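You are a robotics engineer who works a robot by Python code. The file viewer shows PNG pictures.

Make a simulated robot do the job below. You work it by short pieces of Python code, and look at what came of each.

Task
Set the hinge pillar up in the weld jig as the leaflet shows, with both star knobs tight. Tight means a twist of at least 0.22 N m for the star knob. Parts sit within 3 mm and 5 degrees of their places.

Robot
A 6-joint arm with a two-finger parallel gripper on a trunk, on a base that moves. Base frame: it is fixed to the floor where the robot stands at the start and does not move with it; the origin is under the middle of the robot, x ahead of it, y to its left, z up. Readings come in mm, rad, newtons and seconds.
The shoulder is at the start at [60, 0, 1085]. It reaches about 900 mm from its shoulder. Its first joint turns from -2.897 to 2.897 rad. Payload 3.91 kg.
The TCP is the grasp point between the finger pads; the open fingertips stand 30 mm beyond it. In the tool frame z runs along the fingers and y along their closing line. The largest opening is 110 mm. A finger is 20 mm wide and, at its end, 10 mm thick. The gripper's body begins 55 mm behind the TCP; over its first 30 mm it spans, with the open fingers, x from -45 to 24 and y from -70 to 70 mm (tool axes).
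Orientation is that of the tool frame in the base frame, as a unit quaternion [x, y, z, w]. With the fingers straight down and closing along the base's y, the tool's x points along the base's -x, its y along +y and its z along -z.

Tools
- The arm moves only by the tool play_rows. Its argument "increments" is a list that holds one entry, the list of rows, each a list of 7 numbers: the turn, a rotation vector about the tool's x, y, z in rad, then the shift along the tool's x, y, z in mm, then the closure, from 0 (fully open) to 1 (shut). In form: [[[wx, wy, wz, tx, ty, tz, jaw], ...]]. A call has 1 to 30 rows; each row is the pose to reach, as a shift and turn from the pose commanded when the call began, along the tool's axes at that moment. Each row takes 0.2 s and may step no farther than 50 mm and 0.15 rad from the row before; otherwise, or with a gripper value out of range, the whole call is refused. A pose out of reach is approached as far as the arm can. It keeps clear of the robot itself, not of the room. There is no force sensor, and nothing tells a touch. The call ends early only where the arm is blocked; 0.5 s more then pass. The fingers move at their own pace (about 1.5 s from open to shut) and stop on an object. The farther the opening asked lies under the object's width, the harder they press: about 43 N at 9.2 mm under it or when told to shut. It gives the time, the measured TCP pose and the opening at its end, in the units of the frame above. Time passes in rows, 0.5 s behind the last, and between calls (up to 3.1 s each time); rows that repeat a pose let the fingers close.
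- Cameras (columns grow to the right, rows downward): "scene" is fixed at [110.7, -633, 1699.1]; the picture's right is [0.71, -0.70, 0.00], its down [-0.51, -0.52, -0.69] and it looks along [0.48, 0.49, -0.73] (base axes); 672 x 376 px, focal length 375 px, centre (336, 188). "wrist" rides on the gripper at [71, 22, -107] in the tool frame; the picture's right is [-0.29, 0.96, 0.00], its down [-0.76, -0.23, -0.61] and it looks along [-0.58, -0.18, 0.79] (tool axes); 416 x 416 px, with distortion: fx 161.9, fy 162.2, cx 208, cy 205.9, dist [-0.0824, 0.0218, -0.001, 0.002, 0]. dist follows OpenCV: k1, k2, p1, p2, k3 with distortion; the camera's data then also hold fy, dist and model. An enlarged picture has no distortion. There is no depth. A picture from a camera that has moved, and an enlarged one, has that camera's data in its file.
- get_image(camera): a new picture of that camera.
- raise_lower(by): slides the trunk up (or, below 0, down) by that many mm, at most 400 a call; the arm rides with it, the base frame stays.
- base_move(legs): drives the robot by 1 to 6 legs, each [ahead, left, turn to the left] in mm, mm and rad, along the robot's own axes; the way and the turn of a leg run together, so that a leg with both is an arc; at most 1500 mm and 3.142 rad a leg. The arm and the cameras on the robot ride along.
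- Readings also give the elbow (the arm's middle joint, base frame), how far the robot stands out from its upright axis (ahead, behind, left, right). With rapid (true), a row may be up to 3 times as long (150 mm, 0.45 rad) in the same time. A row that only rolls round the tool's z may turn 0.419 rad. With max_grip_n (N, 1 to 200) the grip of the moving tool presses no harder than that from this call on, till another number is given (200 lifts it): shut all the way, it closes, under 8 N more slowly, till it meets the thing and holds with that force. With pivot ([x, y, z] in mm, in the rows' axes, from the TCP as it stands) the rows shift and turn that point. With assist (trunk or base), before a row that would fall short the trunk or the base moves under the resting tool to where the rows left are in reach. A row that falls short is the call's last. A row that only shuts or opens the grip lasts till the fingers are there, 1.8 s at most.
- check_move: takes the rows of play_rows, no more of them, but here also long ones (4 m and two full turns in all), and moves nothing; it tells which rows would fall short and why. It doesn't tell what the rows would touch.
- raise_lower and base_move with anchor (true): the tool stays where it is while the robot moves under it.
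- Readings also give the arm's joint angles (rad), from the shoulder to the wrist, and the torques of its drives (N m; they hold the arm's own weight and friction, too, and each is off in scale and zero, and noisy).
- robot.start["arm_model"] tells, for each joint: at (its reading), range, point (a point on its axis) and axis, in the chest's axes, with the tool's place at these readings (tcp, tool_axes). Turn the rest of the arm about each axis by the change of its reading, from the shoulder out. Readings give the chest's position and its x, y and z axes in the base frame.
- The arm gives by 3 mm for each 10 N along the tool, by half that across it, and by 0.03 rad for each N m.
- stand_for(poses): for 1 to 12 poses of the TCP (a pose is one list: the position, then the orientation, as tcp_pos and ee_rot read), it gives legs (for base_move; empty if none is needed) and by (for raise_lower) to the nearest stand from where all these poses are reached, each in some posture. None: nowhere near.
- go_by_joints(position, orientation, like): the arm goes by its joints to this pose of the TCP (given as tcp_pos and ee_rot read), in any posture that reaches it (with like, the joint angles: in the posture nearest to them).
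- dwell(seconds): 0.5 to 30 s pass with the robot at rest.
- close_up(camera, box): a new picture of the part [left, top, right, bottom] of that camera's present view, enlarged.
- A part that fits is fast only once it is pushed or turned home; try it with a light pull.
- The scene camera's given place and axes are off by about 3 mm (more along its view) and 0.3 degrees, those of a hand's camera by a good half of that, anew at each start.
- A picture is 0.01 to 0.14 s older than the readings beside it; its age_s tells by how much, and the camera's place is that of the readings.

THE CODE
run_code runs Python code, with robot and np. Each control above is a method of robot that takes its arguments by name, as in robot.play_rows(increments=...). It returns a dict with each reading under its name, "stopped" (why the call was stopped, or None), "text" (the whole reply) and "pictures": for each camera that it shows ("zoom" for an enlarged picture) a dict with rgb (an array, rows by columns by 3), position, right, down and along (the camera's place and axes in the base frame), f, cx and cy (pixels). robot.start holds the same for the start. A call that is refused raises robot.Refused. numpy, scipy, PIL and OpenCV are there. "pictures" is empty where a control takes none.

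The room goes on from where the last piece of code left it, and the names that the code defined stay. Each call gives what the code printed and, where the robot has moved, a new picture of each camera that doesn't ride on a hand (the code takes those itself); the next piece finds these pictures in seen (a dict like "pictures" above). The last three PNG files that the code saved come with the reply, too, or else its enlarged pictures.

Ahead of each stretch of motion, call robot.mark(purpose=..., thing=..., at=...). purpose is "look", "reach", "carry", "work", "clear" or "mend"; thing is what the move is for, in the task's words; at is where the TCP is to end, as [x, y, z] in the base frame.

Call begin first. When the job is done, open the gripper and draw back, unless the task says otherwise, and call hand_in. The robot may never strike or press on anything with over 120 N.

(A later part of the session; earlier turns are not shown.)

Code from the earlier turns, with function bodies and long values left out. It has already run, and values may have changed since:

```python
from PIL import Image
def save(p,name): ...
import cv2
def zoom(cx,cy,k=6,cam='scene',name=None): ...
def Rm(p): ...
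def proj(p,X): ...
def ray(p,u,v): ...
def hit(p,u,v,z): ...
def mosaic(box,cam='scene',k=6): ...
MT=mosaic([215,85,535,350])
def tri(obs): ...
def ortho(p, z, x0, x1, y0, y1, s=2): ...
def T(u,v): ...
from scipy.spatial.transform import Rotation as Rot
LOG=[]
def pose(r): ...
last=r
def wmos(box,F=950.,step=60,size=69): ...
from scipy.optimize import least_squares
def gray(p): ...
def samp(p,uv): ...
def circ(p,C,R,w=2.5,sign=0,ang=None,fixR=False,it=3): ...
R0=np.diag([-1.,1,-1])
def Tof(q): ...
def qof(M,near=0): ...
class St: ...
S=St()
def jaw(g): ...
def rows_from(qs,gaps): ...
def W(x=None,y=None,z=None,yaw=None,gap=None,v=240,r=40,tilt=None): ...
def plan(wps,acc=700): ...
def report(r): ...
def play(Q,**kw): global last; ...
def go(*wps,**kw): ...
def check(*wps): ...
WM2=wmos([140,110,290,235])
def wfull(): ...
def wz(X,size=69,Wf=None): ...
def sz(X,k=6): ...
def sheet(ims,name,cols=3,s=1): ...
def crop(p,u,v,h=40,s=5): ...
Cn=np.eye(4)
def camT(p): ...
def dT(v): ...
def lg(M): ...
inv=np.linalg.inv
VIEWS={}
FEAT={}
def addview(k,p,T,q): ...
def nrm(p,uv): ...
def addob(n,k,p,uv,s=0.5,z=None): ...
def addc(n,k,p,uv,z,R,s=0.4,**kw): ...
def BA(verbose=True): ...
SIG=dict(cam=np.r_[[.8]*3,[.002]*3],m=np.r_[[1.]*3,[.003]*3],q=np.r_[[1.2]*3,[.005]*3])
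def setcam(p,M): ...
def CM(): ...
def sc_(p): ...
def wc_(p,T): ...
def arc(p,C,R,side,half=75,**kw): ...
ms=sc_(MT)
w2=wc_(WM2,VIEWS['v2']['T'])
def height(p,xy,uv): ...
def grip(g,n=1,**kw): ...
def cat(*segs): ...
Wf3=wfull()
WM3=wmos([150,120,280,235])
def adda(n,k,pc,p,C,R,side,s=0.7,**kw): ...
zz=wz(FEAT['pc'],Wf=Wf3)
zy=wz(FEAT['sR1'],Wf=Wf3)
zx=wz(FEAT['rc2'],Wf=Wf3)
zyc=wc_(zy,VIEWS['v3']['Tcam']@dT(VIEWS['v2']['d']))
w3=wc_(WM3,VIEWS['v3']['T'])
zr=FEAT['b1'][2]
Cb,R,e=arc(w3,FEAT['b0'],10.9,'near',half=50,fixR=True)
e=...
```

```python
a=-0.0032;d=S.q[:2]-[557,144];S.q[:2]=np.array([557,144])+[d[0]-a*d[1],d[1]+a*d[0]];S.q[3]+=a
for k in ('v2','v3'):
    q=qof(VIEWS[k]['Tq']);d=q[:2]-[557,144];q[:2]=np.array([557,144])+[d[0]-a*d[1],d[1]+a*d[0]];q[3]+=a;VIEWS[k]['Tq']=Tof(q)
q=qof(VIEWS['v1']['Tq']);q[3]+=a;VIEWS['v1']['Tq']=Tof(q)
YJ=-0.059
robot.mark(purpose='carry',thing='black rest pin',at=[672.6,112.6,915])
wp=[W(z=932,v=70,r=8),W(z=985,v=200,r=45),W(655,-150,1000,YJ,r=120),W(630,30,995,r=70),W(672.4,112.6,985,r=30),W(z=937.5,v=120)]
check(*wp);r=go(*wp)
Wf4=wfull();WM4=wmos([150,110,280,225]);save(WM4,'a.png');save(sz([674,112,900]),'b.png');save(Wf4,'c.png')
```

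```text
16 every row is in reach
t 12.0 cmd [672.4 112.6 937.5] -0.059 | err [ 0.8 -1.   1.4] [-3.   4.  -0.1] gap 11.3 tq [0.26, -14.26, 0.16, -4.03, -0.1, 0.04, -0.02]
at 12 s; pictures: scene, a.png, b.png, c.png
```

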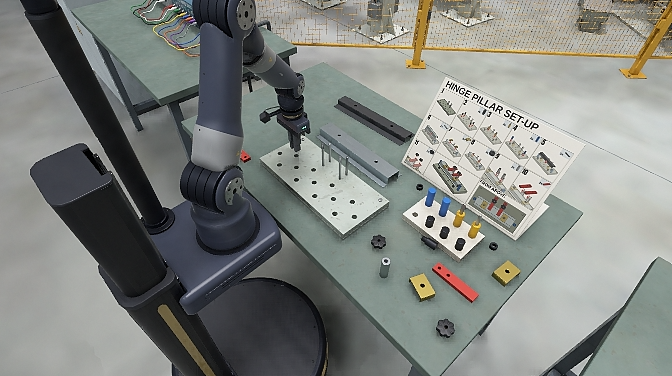

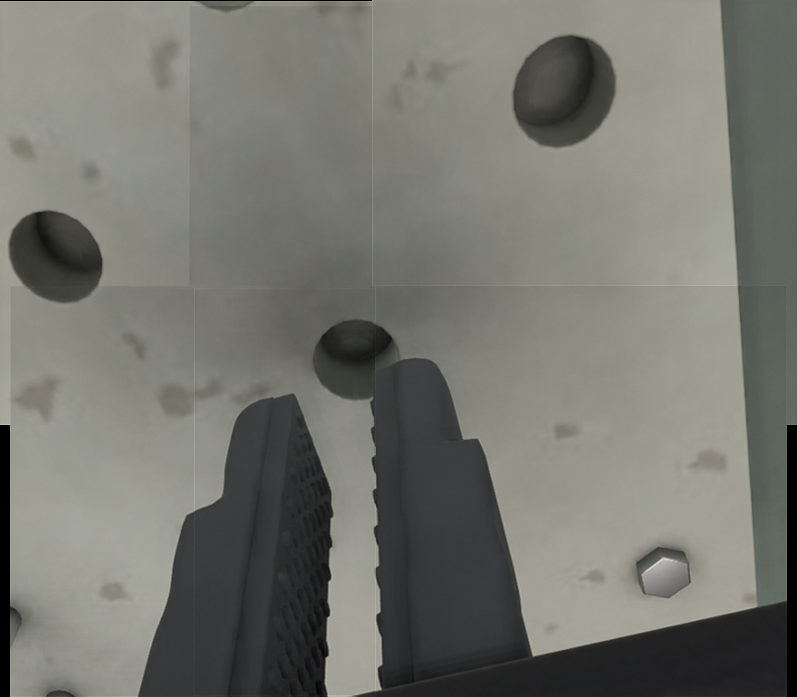

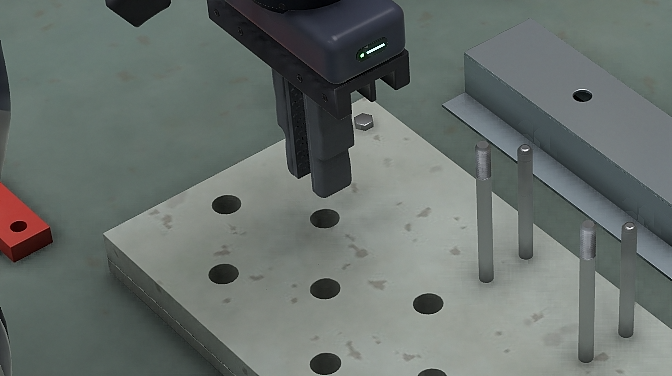

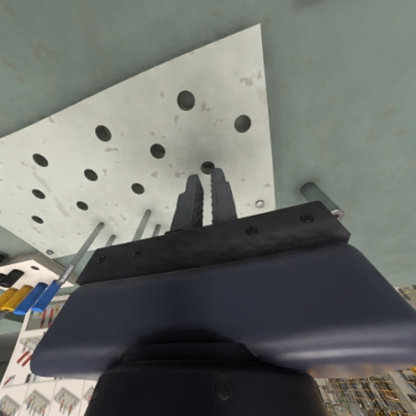

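```python
save(sz([720,-360,870]),'a.png')
q0=S.q.copy();S.q=np.array([753.0,-311.7,908,-0.0617,0,0])
Q=plan(wp);print([repr(jaw(g)) for g in Q[:,6]]);print(Q[:,:3]);S.q=q0
print(last['text'])
```

```text
['0.9', '0.9', '0.9', '0.9', '0.9', '0.9', '0.9', '0.9', '0.9', '0.9', '0.9', '0.9', '0.9', '0.9', '0.9', '0.9']
[[ 753.   -311.7   919.11]
 [ 753.   -311.7   935.01]
 [ 753.   -311.7   959.  ]
 [ 745.91 -300.    984.  ]
 [ 728.23 -270.84  988.79]
 [ 703.71 -230.38  992.54]
 [ 681.03 -188.78  995.75]
 [ 662.93 -144.92  997.63]
 [ 649.74  -99.3   998.13]
 [ 641.46  -52.54  997.29]
 [ 635.36   -6.34  995.97]
 [ 638.67   37.51  993.4 ]
 [ 654.65   78.03  989.19]
 [ 668.84  105.67  978.67]
 [ 672.4   112.6   952.3 ]
 [ 672.4   112.6   937.5 ]]
t: 12.0
tcp_pos: [673.2, 111.6, 938.9]
ee_rot: [0.031, 1.0, 0.002, 0.0]
finger_gap: 11.3
joint angles: [-0.358, 0.534, 0.0, 1.876, 0.005, 0.73, 0.415]
joint torques: [0.26, -14.26, 0.16, -4.03, -0.1, 0.04, -0.02]
elbow: [484.0, 38.9, 1413.9]
joints allow a turn about the tool's z of: [2.443, -3.316]
trunk travel left (down, up): [-525.0, 65.0]
robot x, y, heading: [277.7, -12.2, -0.003]
stands out: [456.0, 296.0, 296.0, 296.0]
chest position: [273.7, -14.8, 1084.6]
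chest axes: [[1.0, -0.0015, -0.0005], [0.0015, 1.0, -0.0007], [0.0005, 0.0007, 1.0]]
at 12 s; pictures: a.png
```

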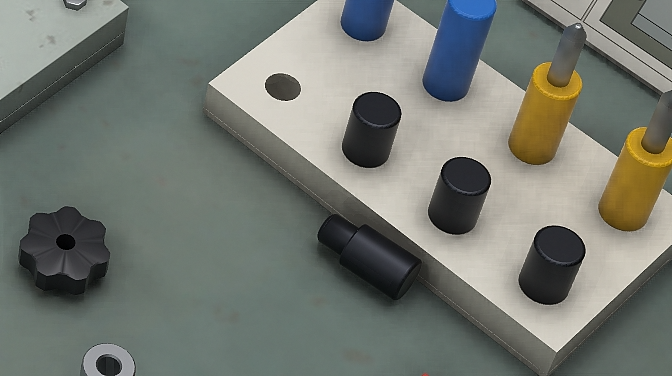

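```python
def pnp(Wf,obs):
    # obs: list of (X, normalized xy); returns tool pose, with priors from readings
    T0=camT(Wf)@inv(Cn);Tm=Wf['T'];Cm=CM()
    def res(x):
        Tt=T0@dT(x);Ci=inv(Tt@Cm);r=[x/SIG['cam'],lg(inv(Tm)@Tt)/SIG['m']]
        for X,xy in obs:
            c=Ci[:3,:3]@X+Ci[:3,3];r.append((c[:2]/c[2]-xy)*950/0.5)
        return np.concatenate(r)
    s=least_squares(res,np.zeros(6),x_scale='jac',loss='soft_l1',f_scale=2.5)
    return T0@dT(s.x),np.abs(s.fun[12:]).reshape(-1,2).max(1)*0.5 if obs else []
def seeholes(Wf,ns,key=None,R=8.0,w=2.5):
    T0=camT(Wf)@inv(Cn);obs=[];ok=[]
    if key: addview(key,Wf,Wf['T'],Wf['q'])
    for n in ns:
        z=wz(FEAT[n],Wf=Wf,size=69);zc=wc_(z,T0)
        C,R2,e=circ(zc,FEAT[n],R,sign=1,w=w)
        good=abs(R2-R)<0.35 and e<0.12
        print(n,C-FEAT[n],round(R2,2),round(e,2),'' if good else 'BAD',end=' | ')
        if good:
            uv=proj(zc,C)[0];obs.append((FEAT[n],nrm(z,uv)));ok.append(n)
            if key: addob(n,key,z,uv,0.4)
    Tt,e=pnp(Wf,obs);t=qof(Tt,Wf['q'][3]);print('\nres',np.round(e,1),'true',t[:3],np.round(t[3:],4),'true-cmd',t[:3]-Wf['q'][:3],np.round((t[3:]-Wf['q'][3:])*1e3,1))
    return Tt
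T4=seeholes(Wf4,['M0','F0','M1','B1','F1','M2','F2','M3','B2','F3','B3'],'v4')
BA();BA(False)
for k in ['M0','M2','M4','B0','F0','b0','b1','u0','rc']: print(k,FEAT[k])
print(np.linalg.norm(FEAT['M0']-FEAT['M4'])/4,np.linalg.norm(FEAT['B0']-FEAT['F0'])/2,np.arctan2(*(FEAT['M0']-FEAT['M4'])[:2]))
zp=sz([720,-360,870]);zpc=sc_(zp);ms=sc_(MT)
print('rack corner now',hit(zpc,207,83,FEAT['rc'][2]),FEAT['rc'])
print(circ(zpc,FEAT['b0'],8,sign=1))
Image.fromarray(crop(zp,370,255,70,6)).save('a.png')
Image.fromarray(ortho(zpc,FEAT['rc'][2]-9,670,780,-450,-320,6)).save('b.png')
```

```text
M0 [-0.88 -0.2   0.  ] 8.12 0.05  | F0 [-1.04 -0.46  0.  ] 8.08 0.05  | M1 [-0.95 -0.56  0.  ] 8.11 0.04  | B1 [-0.72 -0.73  0.  ] 8.1 0.01  | F1 [-1.09 -0.86  0.  ] 8.11 0.0  | M2 [-0.87 -0.96  0.  ] 8.09 0.05  | F2 [-1.08 -1.23  0.  ] 8.09 0.05  | M3 [-0.92 -1.4   0.  ] 8.02 0.05  | B2 [-0.8  -1.18  0.  ] 8.08 0.01  | F3 [2.21 0.57 0.  ] 6.6 0.37 BAD | B3 [-0.74 -1.71  0.  ] 8.05 0.05  | 
res [0.2 0.3 0.3 0.4 0.4 0.3 0.1 0.1 0.1 0.2] true [673.12 111.96 938.5 ] [-0.06  0.    0.  ] true-cmd [ 0.72 -0.64  1.  ] [-3.1  3.3  0.4]
scene [ 1.64 -0.08 -2.79 -0.2   5.01 -1.34] mount [ 0.25 -0.22 -0.51  0.05  1.61 -0.67] fing [-0.08  0.85  0.08]
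v0 cam [ 0.18  1.16  0.23  0.52  0.94 -0.29] meas [-0.22  0.26  0.03  0.52 -1.06  1.71] cmd [-0.42 -0.44 -0.67  0.52  1.54 -0.29]
v1 cam [ 0.31 -0.5   0.34 -0.24 -0.3  -0.51] meas [ 0.1  -0.42 -0.52 -0.11 -3.08  2.03] cmd [-0.1  -0.42 -0.12  0.19  1.52  0.03]
v2 cam [ 0.18 -0.9   0.27 -0.07 -0.17 -0.55] meas [ 1.14  0.93  1.   -0.01  0.8   1.56] cmd [-0.51  0.31 -1.6   0.27 -3.19  1.68]
v3 cam [-0.65 -0.1   0.02 -0.25  0.12  0.05] meas [ 0.2  -0.41 -0.46 -0.03  0.55 -0.54] cmd [-0.46  1.26 -1.36  0.25 -3.45 -0.41]
v4 cam [-0.78 -0.16  0.52  0.11 -0.26  0.39] meas [ 0.32 -0.23  0.26  0.08  0.74 -0.69] cmd [-0.48  0.77 -1.14  3.06 -3.26 -0.57]
big []
fing [[0.2, 0.4], [-0.4, -2.3], [-0.6, 0.2], [0.6, 0.5], [-0.2, 0.0], [0.0, -0.3], [0.4, 1.2]]
M0 [642.63 159.44 878.07]
M2 [631.98 -20.07 878.07]
M4 [ 621.37 -199.65  878.08]
B0 [673.82 112.43 878.07]
F0 [606.06 116.55 878.08]
b0 [ 754.96 -312.59  872.2 ]
b1 [ 752.01 -362.51  872.14]
u0 [ 814.9  -316.19  872.03]
rc [ 731.56 -286.23  871.92]
89.93055955306103 33.93992867029685 0.05913339129061286
rack corner now [ 731.   -285.99  871.92] [ 731.56 -286.23  871.92]
(array([ 754.7 , -312.74,  872.2 ]), np.float64(8.468884186745115), np.float64(0.067197767983183))
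at 12 s; pictures: a.png, b.png
```

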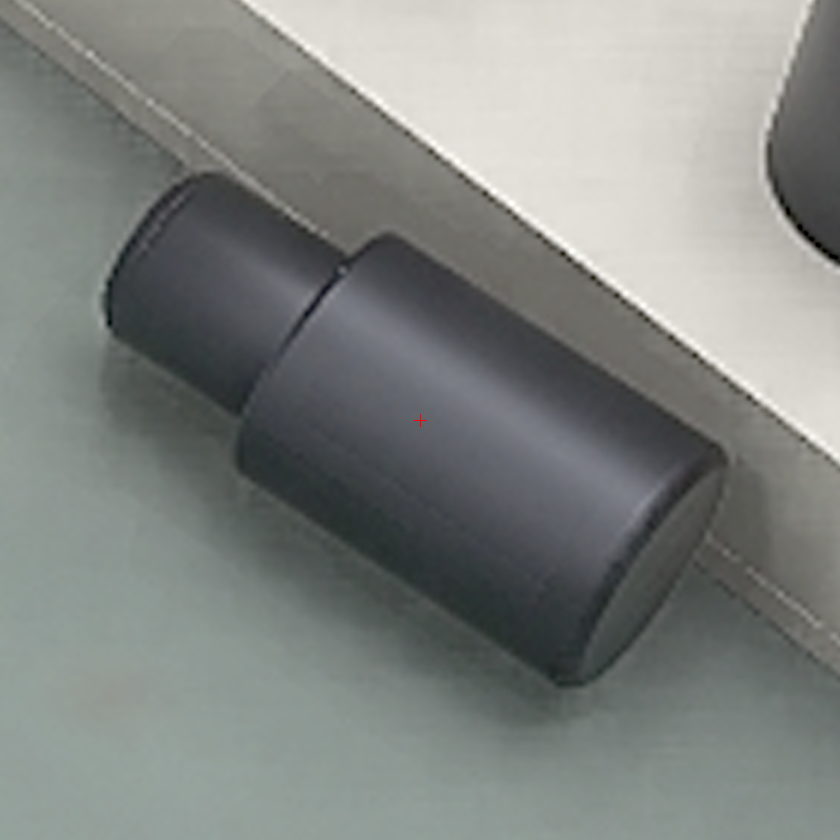

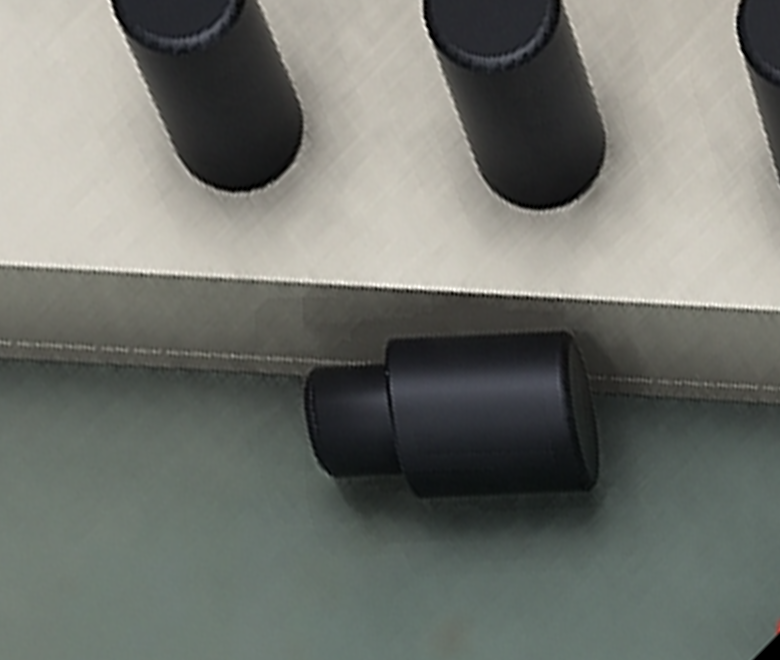

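```python
q0=S.q.copy();g0=S.gap
S.q=LOG[1][0].copy();S.gap=np.float64(11);print(S.q)
a=-0.0032;d=S.q[:2]-[557,144];S.q[:2]=np.array([557,144])+[d[0]-a*d[1],d[1]+a*d[0]];S.q[3]+=a
Q=plan(wp)
for r_ in rows_from(Q[:,:6],Q[:,6]): print(np.round(r_[:6],4),repr(r_[6]))
S.q=q0;S.gap=g0
print([ (l[2],l[3],l[4]) for l in LOG])
```

```text
[ 754.5  -311.1   908.     -0.06    0.      0.  ]
[  0.     0.     0.     0.     0.   -11.11] 0.9
[  0.     0.     0.     0.     0.   -27.01] 0.9
[  0.   0.  -0.   0.   0. -51.] 0.9
[  0.     0.    -0.     7.8   11.25 -76.01] 0.9
[  0.     0.    -0.    27.25  39.27 -80.79] 0.9
[  0.     0.    -0.    54.23  78.14 -84.54] 0.9
[  0.     0.    -0.    79.44 118.26 -87.75] 0.9
[  0.     0.    -0.   100.22 160.92 -89.63] 0.9
[  0.     0.    -0.   116.2  205.64 -90.13] 0.9
[  0.     0.    -0.   127.35 251.8  -89.29] 0.9
[  0.     0.    -0.   136.29 297.54 -87.97] 0.9
[  0.     0.    -0.   135.69 341.52 -85.4 ] 0.9
[  0.     0.    -0.   122.24 382.95 -81.19] 0.9
[  0.     0.    -0.   109.78 411.41 -70.67] 0.9
[  0.     0.    -0.   106.65 418.55 -44.3 ] 0.9
[  0.     0.    -0.   106.65 418.55 -29.5 ] 0.9
[([0.616, 0.796, 0.0, 1.328, 0.003, 1.018, -0.559], [0.01, -20.5, 0.23, -5.41, -0.14, 0.01, 0.0], 38.5), ([0.616, 0.883, 0.0, 1.326, 0.003, 0.934, -0.559], [0.14, -21.24, 0.33, -4.78, -0.14, 0.05, 0.05], 21.0), ([-0.358, 0.534, 0.0, 1.876, 0.005, 0.73, 0.415], [0.26, -14.26, 0.16, -4.03, -0.1, 0.04, -0.02], 11.3)]
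at 12 s; pictures: none, as the robot has not moved
```

```python
def jaw(g): return round(float(np.clip(1-g/110,0,1)),5)
S.q[:3]+=[0.5,-0.8,1.2]
TL=(-0.003,0)
robot.mark(purpose='reach',thing='black rest pin',at=[752,-362.5,906])
r=play(cat([W(z=975,r=35),W(648,10,990,gap=38,r=70,tilt=TL),W(690,-230,990,r=110),W(752.0,-362.5,975,r=35),W(z=925,v=170,r=5),W(z=906,v=80)],('g',0,1)))
def hand(name='a.png',box=[160,125,270,230]):
    Wf=wfull();M=wmos(box);M['q']=S.q.copy();save(M,name);return Wf,M
Wf5,WM5=hand('a.png')
robot.mark(purpose='carry',thing='black rest pin',at=[673.8,112.4,912])
r=go(W(z=930,v=50))
Wf6,WM6=hand('b.png');save(sz([752,-362,900]),'c.png')
```

```text
t 16.7 cmd [ 752.  -362.5  906. ] -0.059 | err [-1.7  0.  -0.1] [-1.   3.1  4. ] gap 21.0 tq [0.27, -22.4, 0.28, -5.36, -0.16, -0.01, 0.0] 
t 17.7 cmd [ 752.  -362.5  930. ] -0.059 | err [-0.5  0.4 -0.5] [-1.   1.1  4.1] gap 21.0 tq [0.04, -22.6, 0.23, -5.75, -0.14, 0.1, 0.02]
at 18 s; pictures: scene, a.png, b.png, c.png
```

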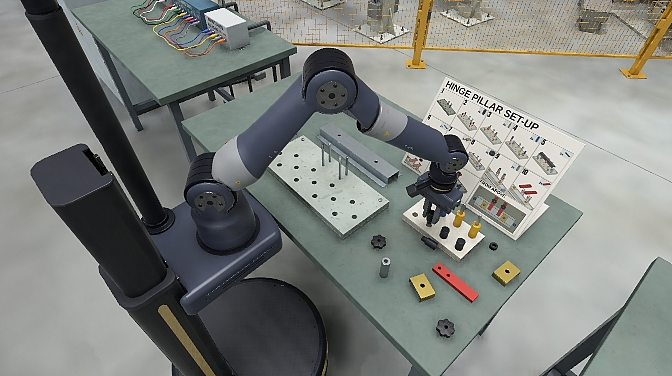

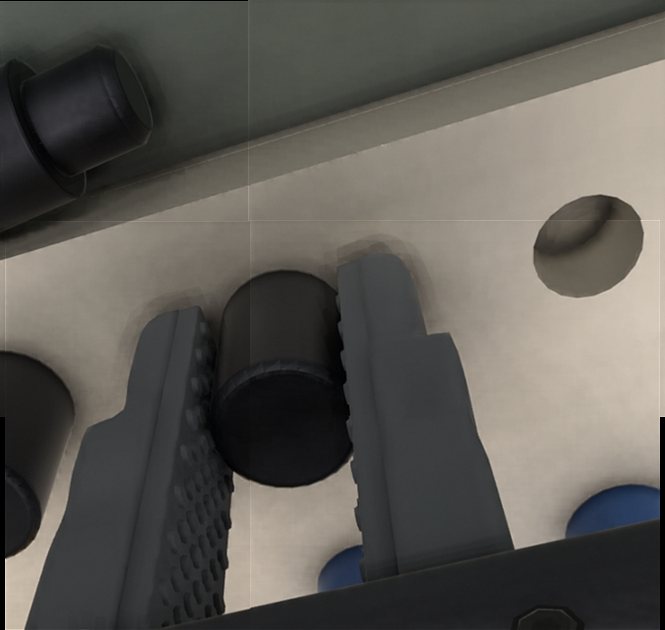

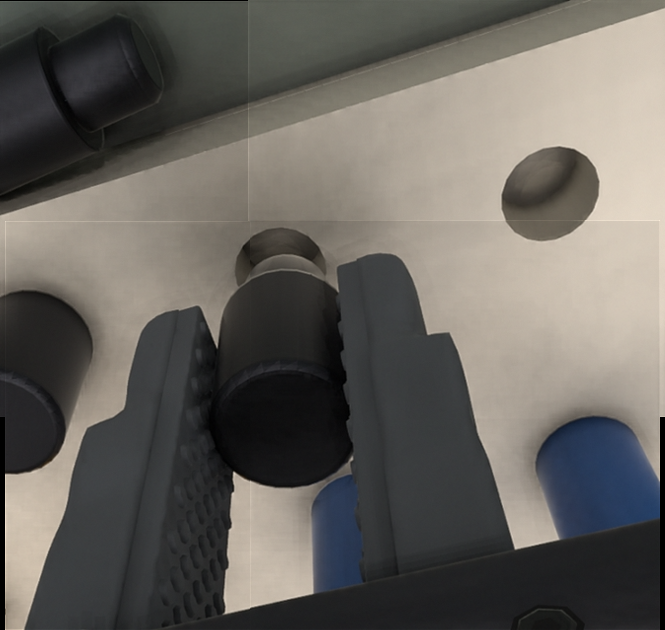

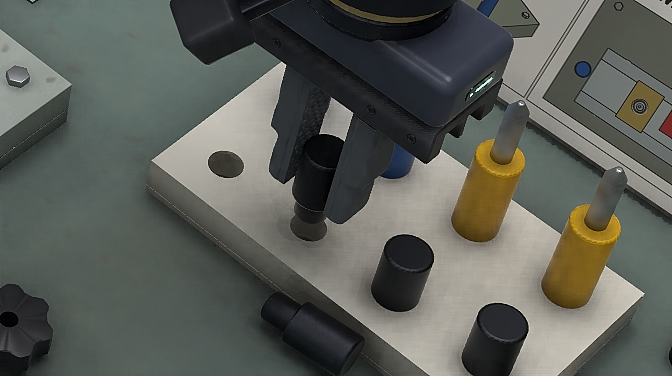

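```python
T0_=Tof(np.zeros(6))
def tc_(p): return wc_(p,T0_)
def inhand(M,zs,R=11,half=50):
    p=tc_(M);C,R2,e=arc(p,[0,0,zs],R,'near',half=half,fixR=True,w=3.5);print('in hand',C,round(e,2));return C
w5=wc_(WM5,camT(Wf5)@inv(Cn))
C,R,e=circ(w5,FEAT['b0'],8.5,sign=1);C2,R2,e2=arc(w5,FEAT['b1'],11,'near',half=50,fixR=True);print(C-FEAT['b0'],R,C2-FEAT['b1'],qof(camT(Wf5)@inv(Cn)))
h5=inhand(WM5,-33.9);h6=inhand(WM6,-33.9)
print(arc(tc_(WM6),[h6[0],h6[1],-33.9-13],7.5,'near',half=35,fixR=True,w=1.5))
def rz(a,v): return Rot.from_rotvec([0,0,a]).apply(v)
t=FEAT['B0']-rz(YJ,h6)
print(t)
wp=[W(z=985,v=160,r=45),W(660,-170,1000,YJ,r=120),W(635,20,995,r=70),W(t[0],t[1],980,r=30),W(z=t[2]+14+4,v=120)]
r=play(plan(wp,acc=450))
Wf7,WM7=hand('a.png');save(sz([674,112,900]),'b.png')
```

```text
[-0.06 -0.79  0.  ] 8.451828619226525 [ 0.26 -0.23  0.  ] [ 751.95 -362.7   905.41   -0.06   -0.      0.  ]
in hand [  0.63  -0.1  -33.9 ] 0.04
in hand [  0.82  -0.04 -33.9 ] 0.04
(array([  0.16,   0.06, -46.9 ]), 7.5, np.float64(0.00102528196566265))
[673.01 112.51 911.97]
t 22.0 cmd [673.01 112.51 929.97] -0.059 | err [ 0.19  0.49 -0.17] [-1.   1.1  4.1] gap 21.0 tq [0.52, -14.45, 0.14, -4.11, -0.08, 0.09, -0.03]
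at 22 s; pictures: scene, a.png, b.png
```

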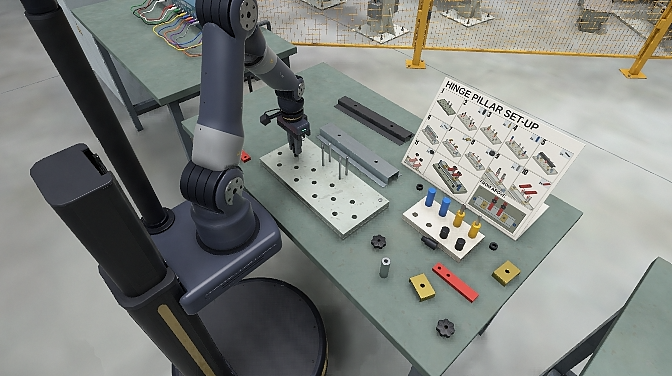

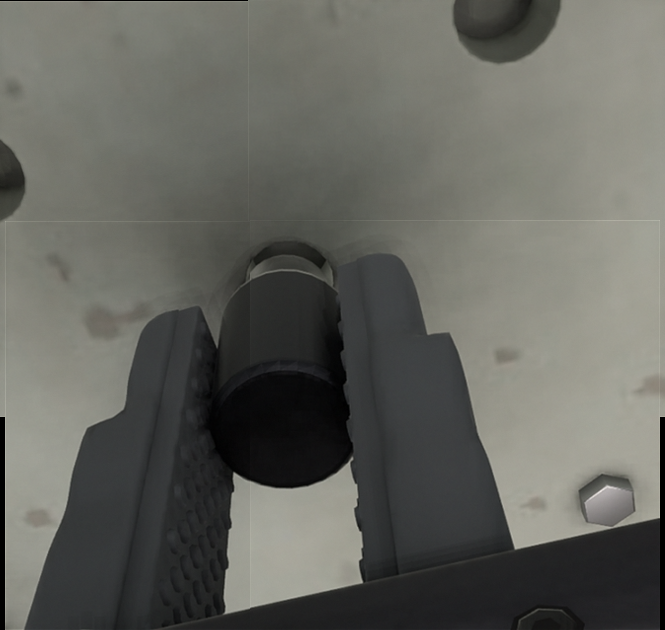

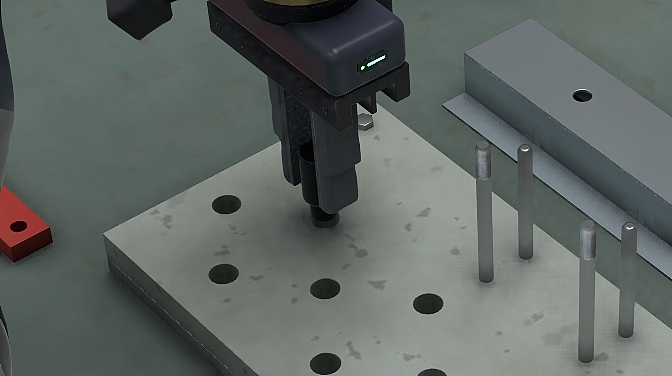

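```python
T7=seeholes(Wf7,['M0','F0','M1','B1','F1','M2'],'v7')
h=inhand(WM7,-33.3);sp,_,_=arc(tc_(WM7),[h[0],h[1],-33.3-13],7.5,'near',half=35,fixR=True,w=1.5);print(sp)
def w_of(Tt,h): return (Tt@np.r_[R0@h,1])[:3]
print('shoulder',w_of(T7,h)-FEAT['B0'],'tip',w_of(T7,sp)-FEAT['B0'])
Image.fromarray(crop(WM7,290,280,70,5)).save('a.png')
```

```text
M0 [-0.38  0.07  0.  ] 7.97 0.05  | F0 [0.1  0.71 0.  ] 7.94 0.05  | M1 [-0.34  1.31  0.  ] 7.97 0.0  | B1 [-0.84  1.93  0.  ] 7.96 0.05  | F1 [0.09 1.84 0.  ] 7.97 0.05  | M2 [-0.35  2.45  0.  ] 7.95 0.05  | 
res [0.2 0.2 0.2 0.3 0.2 0. ] true [673.23 112.22 930.06] [-0.06 -0.    0.  ] true-cmd [ 0.23 -0.3   0.09] [-3.   0.8  2.6]
in hand [  0.63   0.01 -33.3 ] 0.04
[ -0.     0.15 -46.3 ]
shoulder [-0.04 -0.32 18.69] tip [-0.7  -0.17  5.69]
at 22 s; pictures: a.png
```

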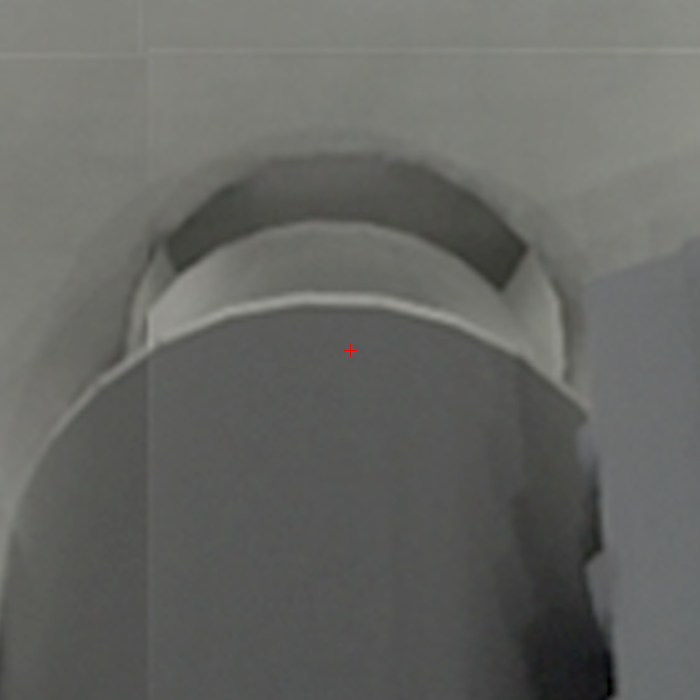

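```python
x,y,z=S.q[:3]
r=go(W(x+0.1,y+0.3,z-3,v=40,r=1),W(z=z-18.7-3,v=35))
Wf8,WM8=hand('a.png');save(sz([674,112,900]),'b.png')
T8=seeholes(Wf8,['M0','F0','M1','B1','F1','M2'])
w8=wc_(WM8,T8);print(arc(w8,FEAT['B0'],11,'near',half=50,fixR=True)[0]-FEAT['B0']);h=inhand(WM8,-33.3)
```

```text
t 23.1 cmd [673.11 112.81 908.27] -0.059 | err [0.19 1.29 4.43] [-1.   3.1  2. ] gap 21.0 tq [-0.23, -10.73, 0.24, -2.0, -0.18, 0.01, 0.06] 
M0 [0.21 0.57 0.  ] 8.09 0.05  | F0 [0.21 0.68 0.  ] 8.05 0.05  | M1 [0.11 0.62 0.  ] 8.06 0.05  | B1 [0.11 0.59 0.  ] 8.08 0.05  | F1 [0.09 0.71 0.  ] 8.07 0.05  | M2 [0.05 0.67 0.  ] 8.05 0.05  | 
res [0.1 0.3 0.2 0.1 0.1 0. ] true [673.08 112.7  912.12] [-0.06 -0.   -0.  ] true-cmd [-0.02 -0.11  3.85] [-2.7  2.9 -0.2]
[0.1  0.19 0.  ]
in hand [  0.51   0.1  -33.3 ] 0.04
at 23 s; pictures: scene, a.png, b.png
```

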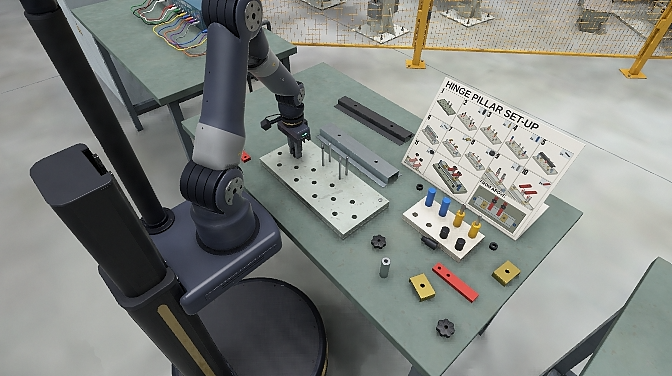

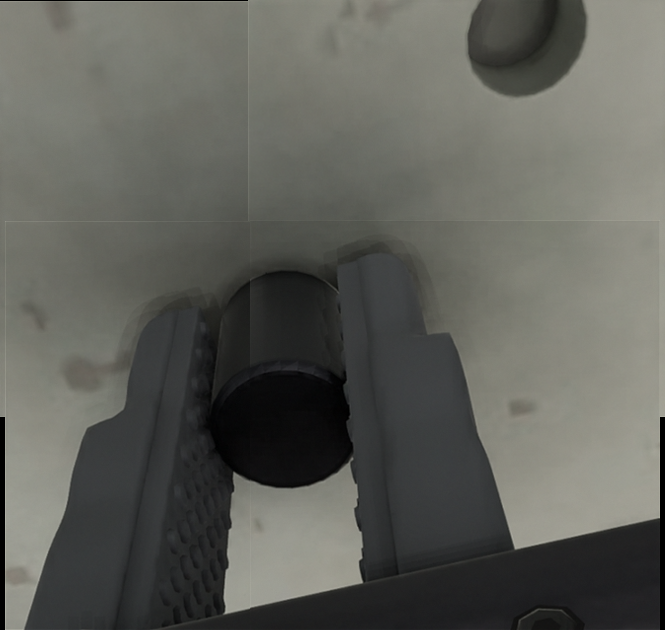

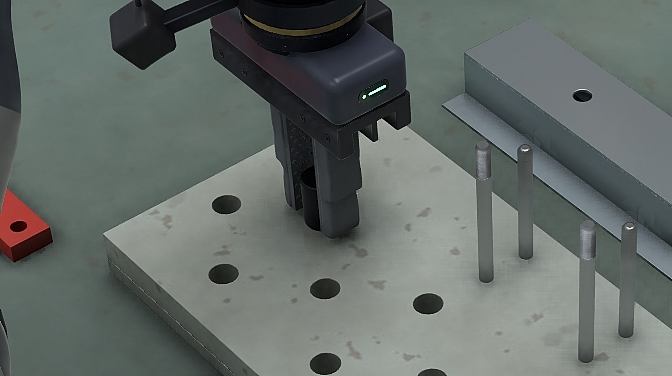

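```python
robot.mark(purpose='work',thing='black rest pin',at=[673.1,112.8,912])
r=go(W(z=914.5,v=20))
Wf9=wfull();T9=seeholes(Wf9,['M0','F0','M1','B1','F1','M2'])
```

```text
t 23.7 cmd [673.11 112.81 914.5 ] -0.059 | err [ 0.79  0.29 -1.6 ] [-1.   1.1  4.1] gap 21.0 tq [-0.1, -15.46, 0.22, -3.21, -0.16, 0.09, 0.02] 
M0 [-0.84  0.37  0.  ] 8.04 0.05  | F0 [-0.62  0.67  0.  ] 8.0 0.05  | M1 [-0.77  0.91  0.  ] 8.03 0.04  | B1 [-1.01  1.13  0.  ] 8.02 0.05  | F1 [-0.63  1.09  0.  ] 8.03 0.05  | M2 [-0.78  1.31  0.  ] 8.02 0.0  | 
res [0.3 0.2 0.3 0.2 0.1 0.1] true [673.2  112.74 913.97] [-0.06 -0.    0.  ] true-cmd [ 0.09 -0.08 -0.53] [-3.   0.7  2.5]
at 24 s; pictures: scene, 159_zoom.png, 160_zoom.png, 161_zoom.png
```

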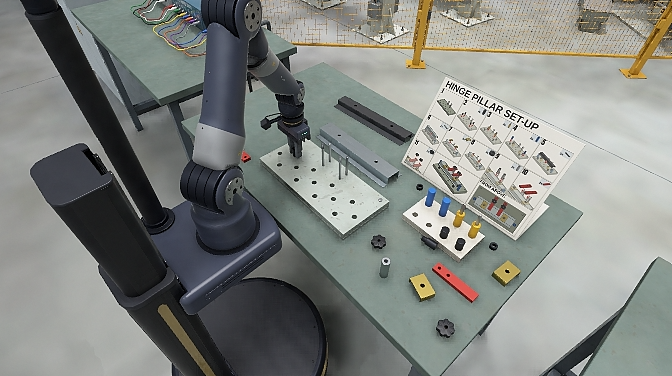

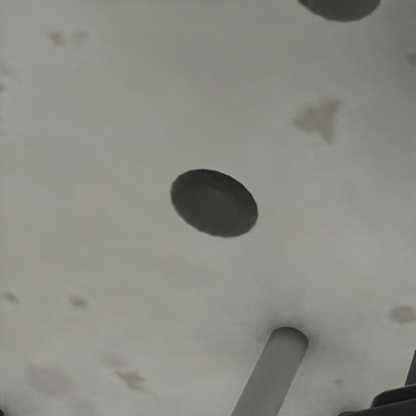

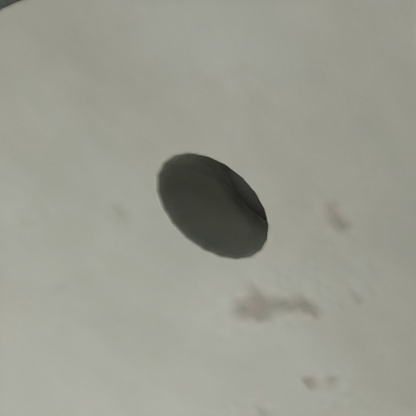

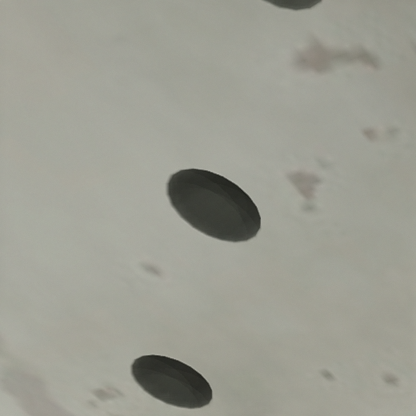

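```python
ZP=FEAT['M2'][2];ZR=872.1
dy=(FEAT['b1']-FEAT['b0'])*50/np.linalg.norm(FEAT['b1']-FEAT['b0']);dy[2]=0;dx=np.array([-dy[1],dy[0],0])/50*60
RK={f'b{i}':np.r_[FEAT['b0'][:2],ZR]+dy*i for i in range(4)}
for i,n in enumerate(['u0','u1','y0','y1']): RK[n]=RK['b0']+dx+dy*i
print(RK)
r=play(cat([W(z=910,v=25)],('g',38,1)))
robot.mark(purpose='reach',thing='black rest pin',at=[*map(float,RK['b2'][:2]),906])
p=RK['b2']
r=play(cat([W(z=978,r=35),W(648,10,990,r=70),W(690,-250,990,r=110),W(p[0],p[1],975,r=35),W(z=925,v=170,r=5),W(z=906,v=80)],('g',0,1)))
zs=sz([674,112,900]);zsc=sc_(zs)
for n,C,pp in (('jig',FEAT['B0'],zsc),('rack',RK['b3'],sc_(MT))):
    print(n,arc(pp,C,11,'near',half=80,fixR=True)[0]-C,arc(pp,C+[0,0,29],11,'far',half=80,fixR=True,sign=1)[0]-C)
t=FEAT['F0']
robot.mark(purpose='carry',thing='black rest pin',at=[*map(float,t[:2]),912])
r=play(plan([W(z=926,v=60,r=5),W(z=975,v=160,r=35),W(640,-170,990,r=150),W(t[0]-0.6,t[1],975,r=30),W(z=930.5,v=120)],acc=450))
def hover(target,ns,zs=-33.9,R=11):
    Wf,M=hand('a.png');Tt=seeholes(Wf,ns);h=inhand(M,zs,R);e=w_of(Tt,h)-FEAT[target];print('offset',e)
    sheet([M,sz(FEAT[target]+[0,0,20])],'a.png',cols=2,s=0.7);return e
e=hover('F0',['M0','M1','F1','M2','B1'])
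```

```text
{'b0': array([ 754.96, -312.59,  872.1 ]), 'b1': array([ 752.01, -362.5 ,  872.1 ]), 'b2': array([ 749.07, -412.41,  872.1 ]), 'b3': array([ 746.13, -462.33,  872.1 ]), 'u0': array([ 814.85, -316.12,  872.1 ]), 'u1': array([ 811.91, -366.03,  872.1 ]), 'y0': array([ 808.97, -415.94,  872.1 ]), 'y1': array([ 806.03, -465.86,  872.1 ])}
t 24.6 cmd [673.11 112.81 910.  ] -0.059 | err [-0.91 -0.81  0.  ] [-1.   1.1  4.1] gap 37.9 tq [0.55, -14.33, 0.43, -3.33, -0.06, 0.01, -0.04] 
t 29.8 cmd [ 749.07 -412.41  906.  ] -0.059 | err [-0.37 -0.39 -0.1 ] [-1.   3.1  4. ] gap 21.1 tq [-0.14, -24.21, 0.24, -5.31, -0.16, -0.01, 0.05] 
jig [0.01 0.77 0.  ] [-0.17 -0.92 29.  ]
rack [0.1  0.09 0.  ] [-0.28 -0.05 29.  ]
t 34.4 cmd [605.46 116.55 930.5 ] -0.059 | err [-2.06 -2.45  0.7 ] [-1.   1.1  2.1] gap 21.1 tq [0.33, -11.4, 0.31, -3.63, -0.13, 0.1, -0.02] 
M0 [-0.99  0.31  0.  ] 8.06 0.05  | M1 [1.19 0.4  0.  ] 7.09 0.39 BAD | F1 [-0.86  0.48  0.  ] 8.04 0.05  | M2 [-0.78  0.57  0.  ] 8.04 0.01  | B1 [-1.07  0.48  0.  ] 7.91 0.07  | 
res [0.2 0.2 0.3 0.4] true [604.4  115.65 930.83] [-0.06 -0.    0.  ] true-cmd [-1.07 -0.9   0.33] [-2.3  1.4  2.7]
in hand [  0.63  -0.05 -33.9 ] 0.04
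offset [-1.13 -1.04 18.85]
at 34 s; pictures: scene, a.png
```

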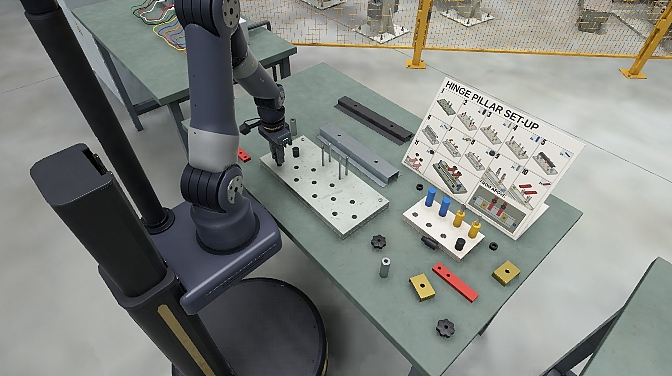

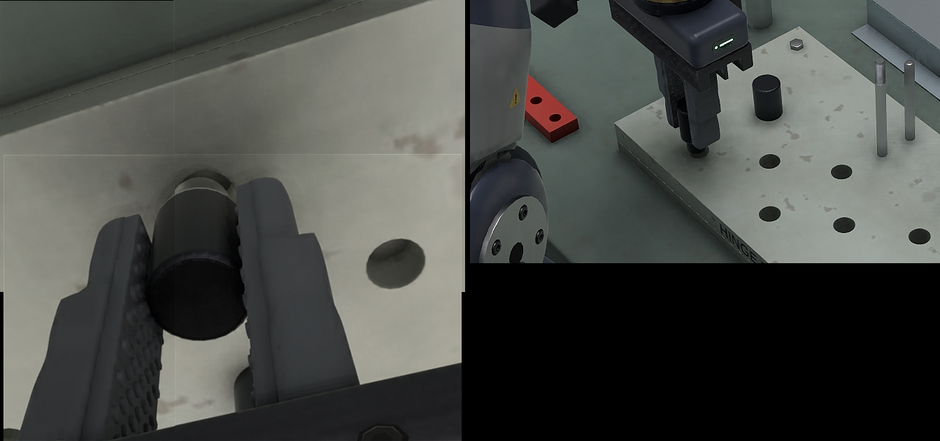

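```python
def insert(e,press=2.5,v=35,lead=3):
    x,y,z=S.q[:3];zs=z-e[2]
    r=go(W(x-e[0],y-e[1],z-lead,v=25,r=1),W(z=zs-press,v=v));return zs
def seated(target,ns,zs=-33.9):
    Wf=wfull();Tt=seeholes(Wf,ns);print('shoulder above plate',Tt[2,3]+zs-ZP);return Wf,Tt
zs_=insert(e);Wf,Tt=seated('F0',['M0','F1','M2','F2'])
Image.fromarray(crop(sz(FEAT['B0']+[0,0,15]),336,188,50,4)).save('a.png')
```

```text
t 35.5 cmd [606.59 117.59 909.15] -0.059 | err [-1.19 -0.79  1.65] [-1.   1.1  2.1] gap 21.1 tq [-0.05, -10.05, 0.35, -2.9, 0.18, -0.53, -0.05] 
M0 [-0.02 -0.56  0.  ] 8.04 0.01  | F1 [-0.04  0.01  0.  ] 8.03 0.04  | M2 [-0.14  0.16  0.  ] 8.03 0.05  | F2 [-0.15  0.34  0.  ] 7.99 0.05  | 
res [0.2 0.1 0.3 0.2] true [606.29 116.92 912.14] [-0.06 -0.    0.  ] true-cmd [-0.3  -0.67  2.98] [-2.8  0.8  2.6]
shoulder above plate 0.16043083982094686
at 35 s; pictures: scene, a.png
```

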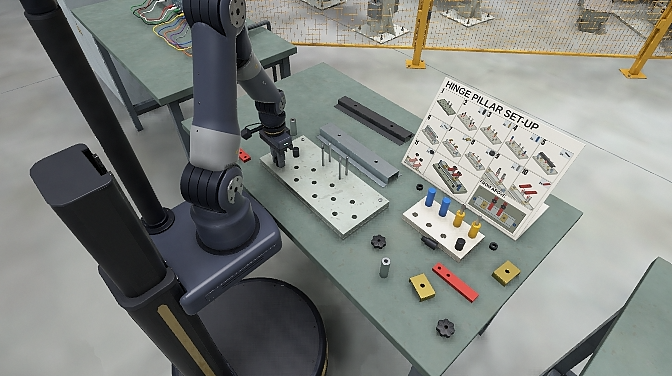

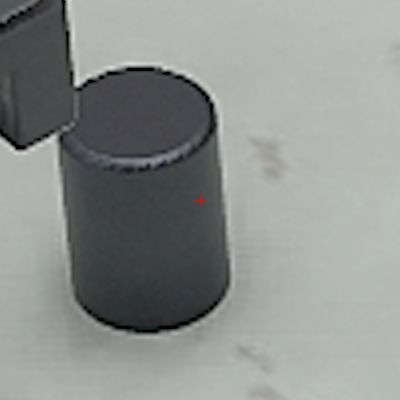

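```python
p=RK['b3']
robot.mark(purpose='clear',thing='black rest pin',at=[606,117,975])
r=grip(38)
robot.mark(purpose='reach',thing='black rest pin',at=[*map(float,p[:2]),906])
r=play(cat([W(z=978,r=35),W(650,-200,990,r=150),W(p[0],p[1],975,r=35),W(z=925,v=170,r=5),W(z=906,v=80)],('g',0,1)))
t=FEAT['B3']
robot.mark(purpose='carry',thing='black rest pin',at=[*map(float,t[:2]),912])
r=play(plan([W(z=926,v=60,r=5),W(z=978,v=160,r=35),W(t[0]-0.6,t[1],975,r=35),W(z=930.5,v=120)],acc=450))
e=hover('B3',['M4','F3','M3','F2','M2'])
```

```text
t 36.0 cmd [606.59 117.59 909.15] -0.059 | err [-0.09  1.91 -1.05] [-1.   1.1  2.1] gap 37.8 tq [-0.12, -11.9, 0.11, -2.43, -0.09, 0.01, 0.01] 
t 41.5 cmd [ 746.13 -462.33  906.  ] -0.059 | err [ 0.27 -0.07  0.3 ] [-1.   3.1  2. ] gap 21.0 tq [-0.24, -25.5, 0.2, -5.57, -0.16, 0.0, 0.02] 
t 45.1 cmd [ 657.33 -156.81  930.5 ] -0.059 | err [-1.93  0.61  0.5 ] [-1.   3.1  2. ] gap 20.6 tq [0.38, -13.77, 0.27, -3.75, -0.09, -0.04, -0.02] 
M4 [-0.35  0.92  0.  ] 8.08 0.05  | F3 [-0.27  0.79  0.  ] 8.07 0.05  | M3 [-0.29  0.74  0.  ] 8.02 0.05  | F2 [-0.18  0.59  0.  ] 8.06 0.05  | M2 [-0.19  0.51  0.  ] 8.05 0.04  | 
res [0.1 0.3 0.3 0.3 0.2] true [ 656.37 -155.38  931.21] [-0.06 -0.    0.  ] true-cmd [-0.96  1.43  0.71] [-2.   1.3  3.8]
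in hand [ -0.11  -0.01 -33.9 ] 0.03
offset [-1.81  1.36 19.23]
at 45 s; pictures: scene, a.png
```

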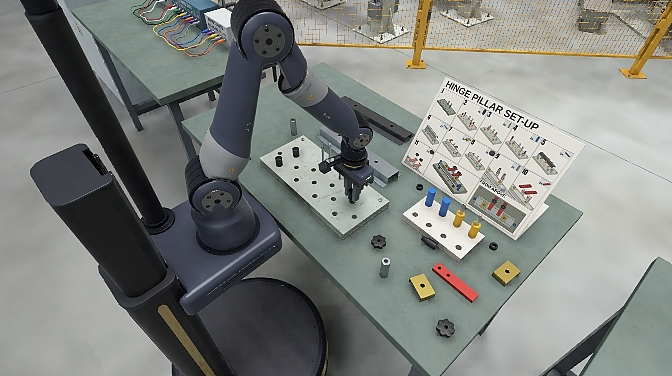

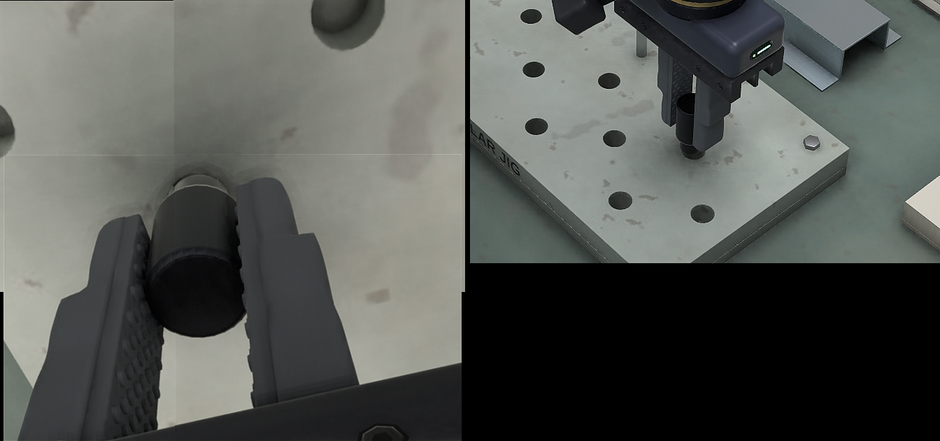

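```python
zs_=insert(e*[0.9,0.9,1]);Wf,Tt=seated('B3',['M4','F3','M3','F2','M2'])
def cylpts(A,B,R,p):
    # silhouette sample points of a cylinder A->B for camera p
    a=(B-A)/np.linalg.norm(B-A);v=A-p['position'];v=v-a*(v@a);D=np.linalg.norm(v);v/=D;n=np.cross(a,v)
    s=R/D;c=np.sqrt(1-s*s)
    return [(A+R*(sg*n*c-v*s),B+R*(sg*n*c-v*s)) for sg in (1,-1)]
def ring(C,a,R,n=48):
    a=a/np.linalg.norm(a);u=np.cross(a,[0.3,0.5,0.81]);u/=np.linalg.norm(u);w=np.cross(a,u);t=np.linspace(0,2*np.pi,n+1)
    return C+R*(np.outer(np.cos(t),u)+np.outer(np.sin(t),w))
def overlay(p,lines,ctr,h=70,s=5,gam=0.6):
    u,v=proj(p,ctr)[0];M=np.array([[s,0,(h-u)*s],[0,s,(h-v)*s]],float);o=cv2.warpAffine(np.asarray(p['rgb']),M,(int(2*h*s),int(2*h*s)),flags=cv2.INTER_CUBIC)
    o=(255*(o/255.)**gam).astype(np.uint8)
    for L in lines:
        uv=(proj(p,np.array(L))-[u-h,v-h])*s;cv2.polylines(o,[np.round(uv*16).astype(np.int32)],False,(255,40,40),1,cv2.LINE_AA,4)
    return o
def pinlines(Sh,a,p,H=30):
    # Sh: shoulder centre, a: unit axis towards the spigot
    return [ring(Sh,a,11),ring(Sh-a*(H-1),a,11),ring(Sh+a*13,a,7.6)]+cylpts(Sh,Sh-a*H,11,p)+cylpts(Sh,Sh+a*14,7.6,p)
ZT=852.0
zp=sz([715,-400,863]);zpc=sc_(zp)
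w6=wc_(WM6,camT(Wf6)@inv(Cn));
Sh=np.array([710.5,-385.5,ZT+11]);a=np.array([-0.045,1,0]);a/=np.linalg.norm(a)
sheet([overlay(zpc,pinlines(Sh,a,zpc),Sh-a*8,65,4),overlay(w6,pinlines(Sh,a,w6),Sh+a*0,130,2)],'a.png')
ms=sc_(MT);print('table z',height(ms,hit(ms,770,896,ZP)[:2],(769,932)),height(ms,FEAT['rc2'][:2],T(665,519)),FEAT['sR1'],FEAT['rc'],FEAT['rc2'])
```

```text
t 46.2 cmd [ 658.96 -158.04  908.77] -0.059 | err [-1.66  1.34  1.53] [-1.   5.1  3.9] gap 20.6 tq [1.58, -10.46, 0.18, -2.57, -0.51, -0.21, -0.03] 
M4 [ 0.07 -0.27  0.  ] 8.01 0.05  | F3 [ 0.38 -0.7   0.  ] 8.01 0.05  | M3 [ 0.09 -1.08  0.  ] 7.97 0.05  | F2 [ 0.45 -1.59  0.  ] 8.01 0.05  | M2 [ 0.17 -1.95  0.  ] 8.01 0.05  | 
res [0.2 0.2 0.3 0.5 0.3] true [ 658.66 -157.01  912.63] [-0.06 -0.    0.  ] true-cmd [-0.3   1.03  3.86] [-2.1  2.6  3. ]
shoulder above plate 0.6586213899904578
table z 850.3905554940255 851.6052188782379 [ 664.13 -460.4   861.57] [ 731.56 -286.23  871.92] [ 719.8  -485.74  871.53]
at 46 s; pictures: scene, a.png
```

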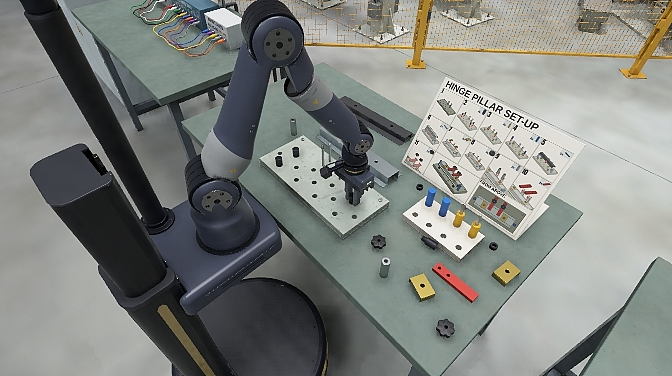

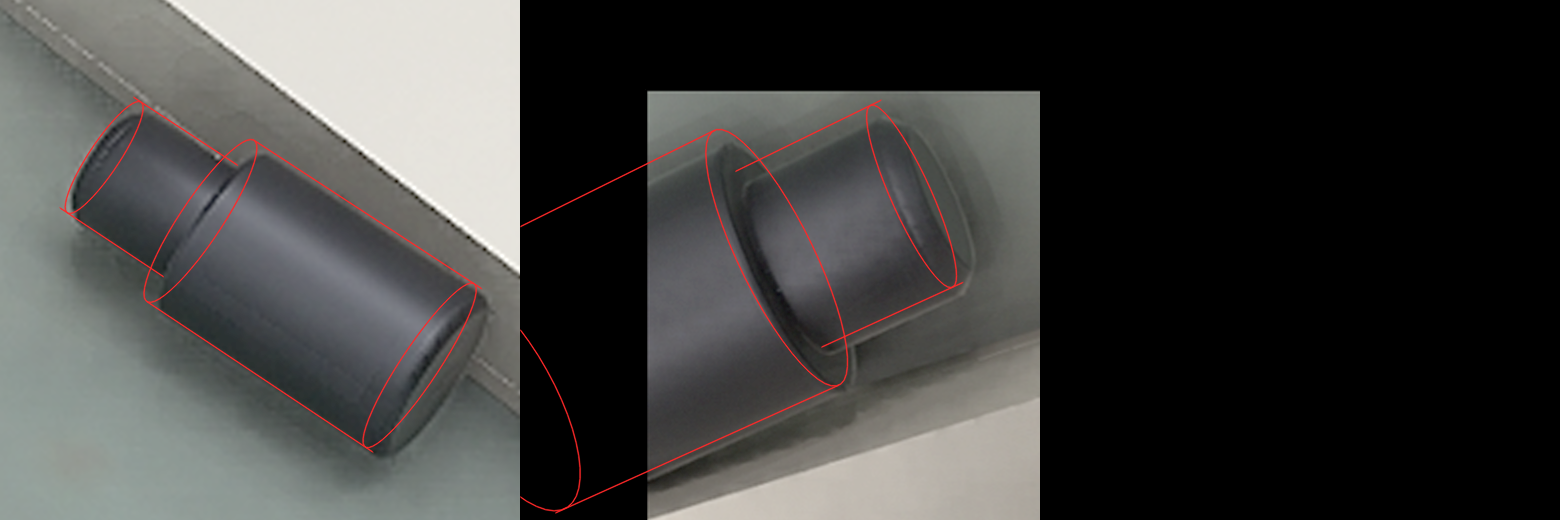

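```python
ZT=851.3
robot.mark(purpose='clear',thing='black rest pin',at=[658,-157,960])
r=grip(38)
robot.mark(purpose='mend',thing='black rest pin',at=[709,-394.5,884.5])
r=go(W(z=960,r=25),W(709,-394.5,955,0.04,gap=62,r=30),W(z=912,v=130))
Wf,M=hand('a.png',[140,110,280,230]);Tt=camT(Wf)@inv(Cn)
obs=[]
for n in ('b0','b1'):
    z=wz(RK[n],Wf=Wf);zc=wc_(z,Tt);C,R,e=circ(zc,RK[n],8.5,sign=1);print(n,C-RK[n],R,e)
for n in ('sR1','sR2'):
    z=wz(FEAT[n],Wf=Wf);zc=wc_(z,Tt);C,R,e=circ(zc,FEAT[n],4.6,sign=1);print(n,C-FEAT[n],R,e);obs.append((FEAT[n],nrm(z,proj(zc,C)[0])))
Tt,e=pnp(Wf,obs);print(qof(Tt),e)
Sh=np.array([711,-386.5,ZT+11]);a=np.array([-0.04,1,0]);a/=np.linalg.norm(a);mc=wc_(M,Tt)
sheet([overlay(mc,pinlines(Sh,a,mc),Sh-a*8,260,1.4)],'a.png',cols=1)
```

```text
t 47.0 cmd [ 658.96 -158.04  908.77] -0.059 | err [-0.66  1.04  0.13] [-1.  -3.1 -3.8] gap 37.8 tq [-0.08, -14.94, 0.23, -2.85, -0.21, -0.03, 0.04] 
t 50.4 cmd [ 709.  -394.5  912. ] 0.04 | err [ 0.8  1.2 -0.6] [ 6.   1.1 -6. ] gap 61.9 tq [-0.09, -22.07, 0.21, -5.04, -0.17, 0.01, 0.02] 
b0 [-1.28 -0.85  0.  ] 8.5363140279963 0.04763095324614053
b1 [-1.26 -1.01  0.  ] 8.532152917680422 0.006097150631692472
sR1 [-1.62 -1.67  0.  ] 4.769787930943988 0.04096489336080955
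sR2 [-1.63 -1.88  0.  ] 4.7561036898597395 0.0012844658008623888
[ 710.04 -393.54  911.87    0.04   -0.     -0.  ] [0.11 0.11]
at 50 s; pictures: scene, a.png
```

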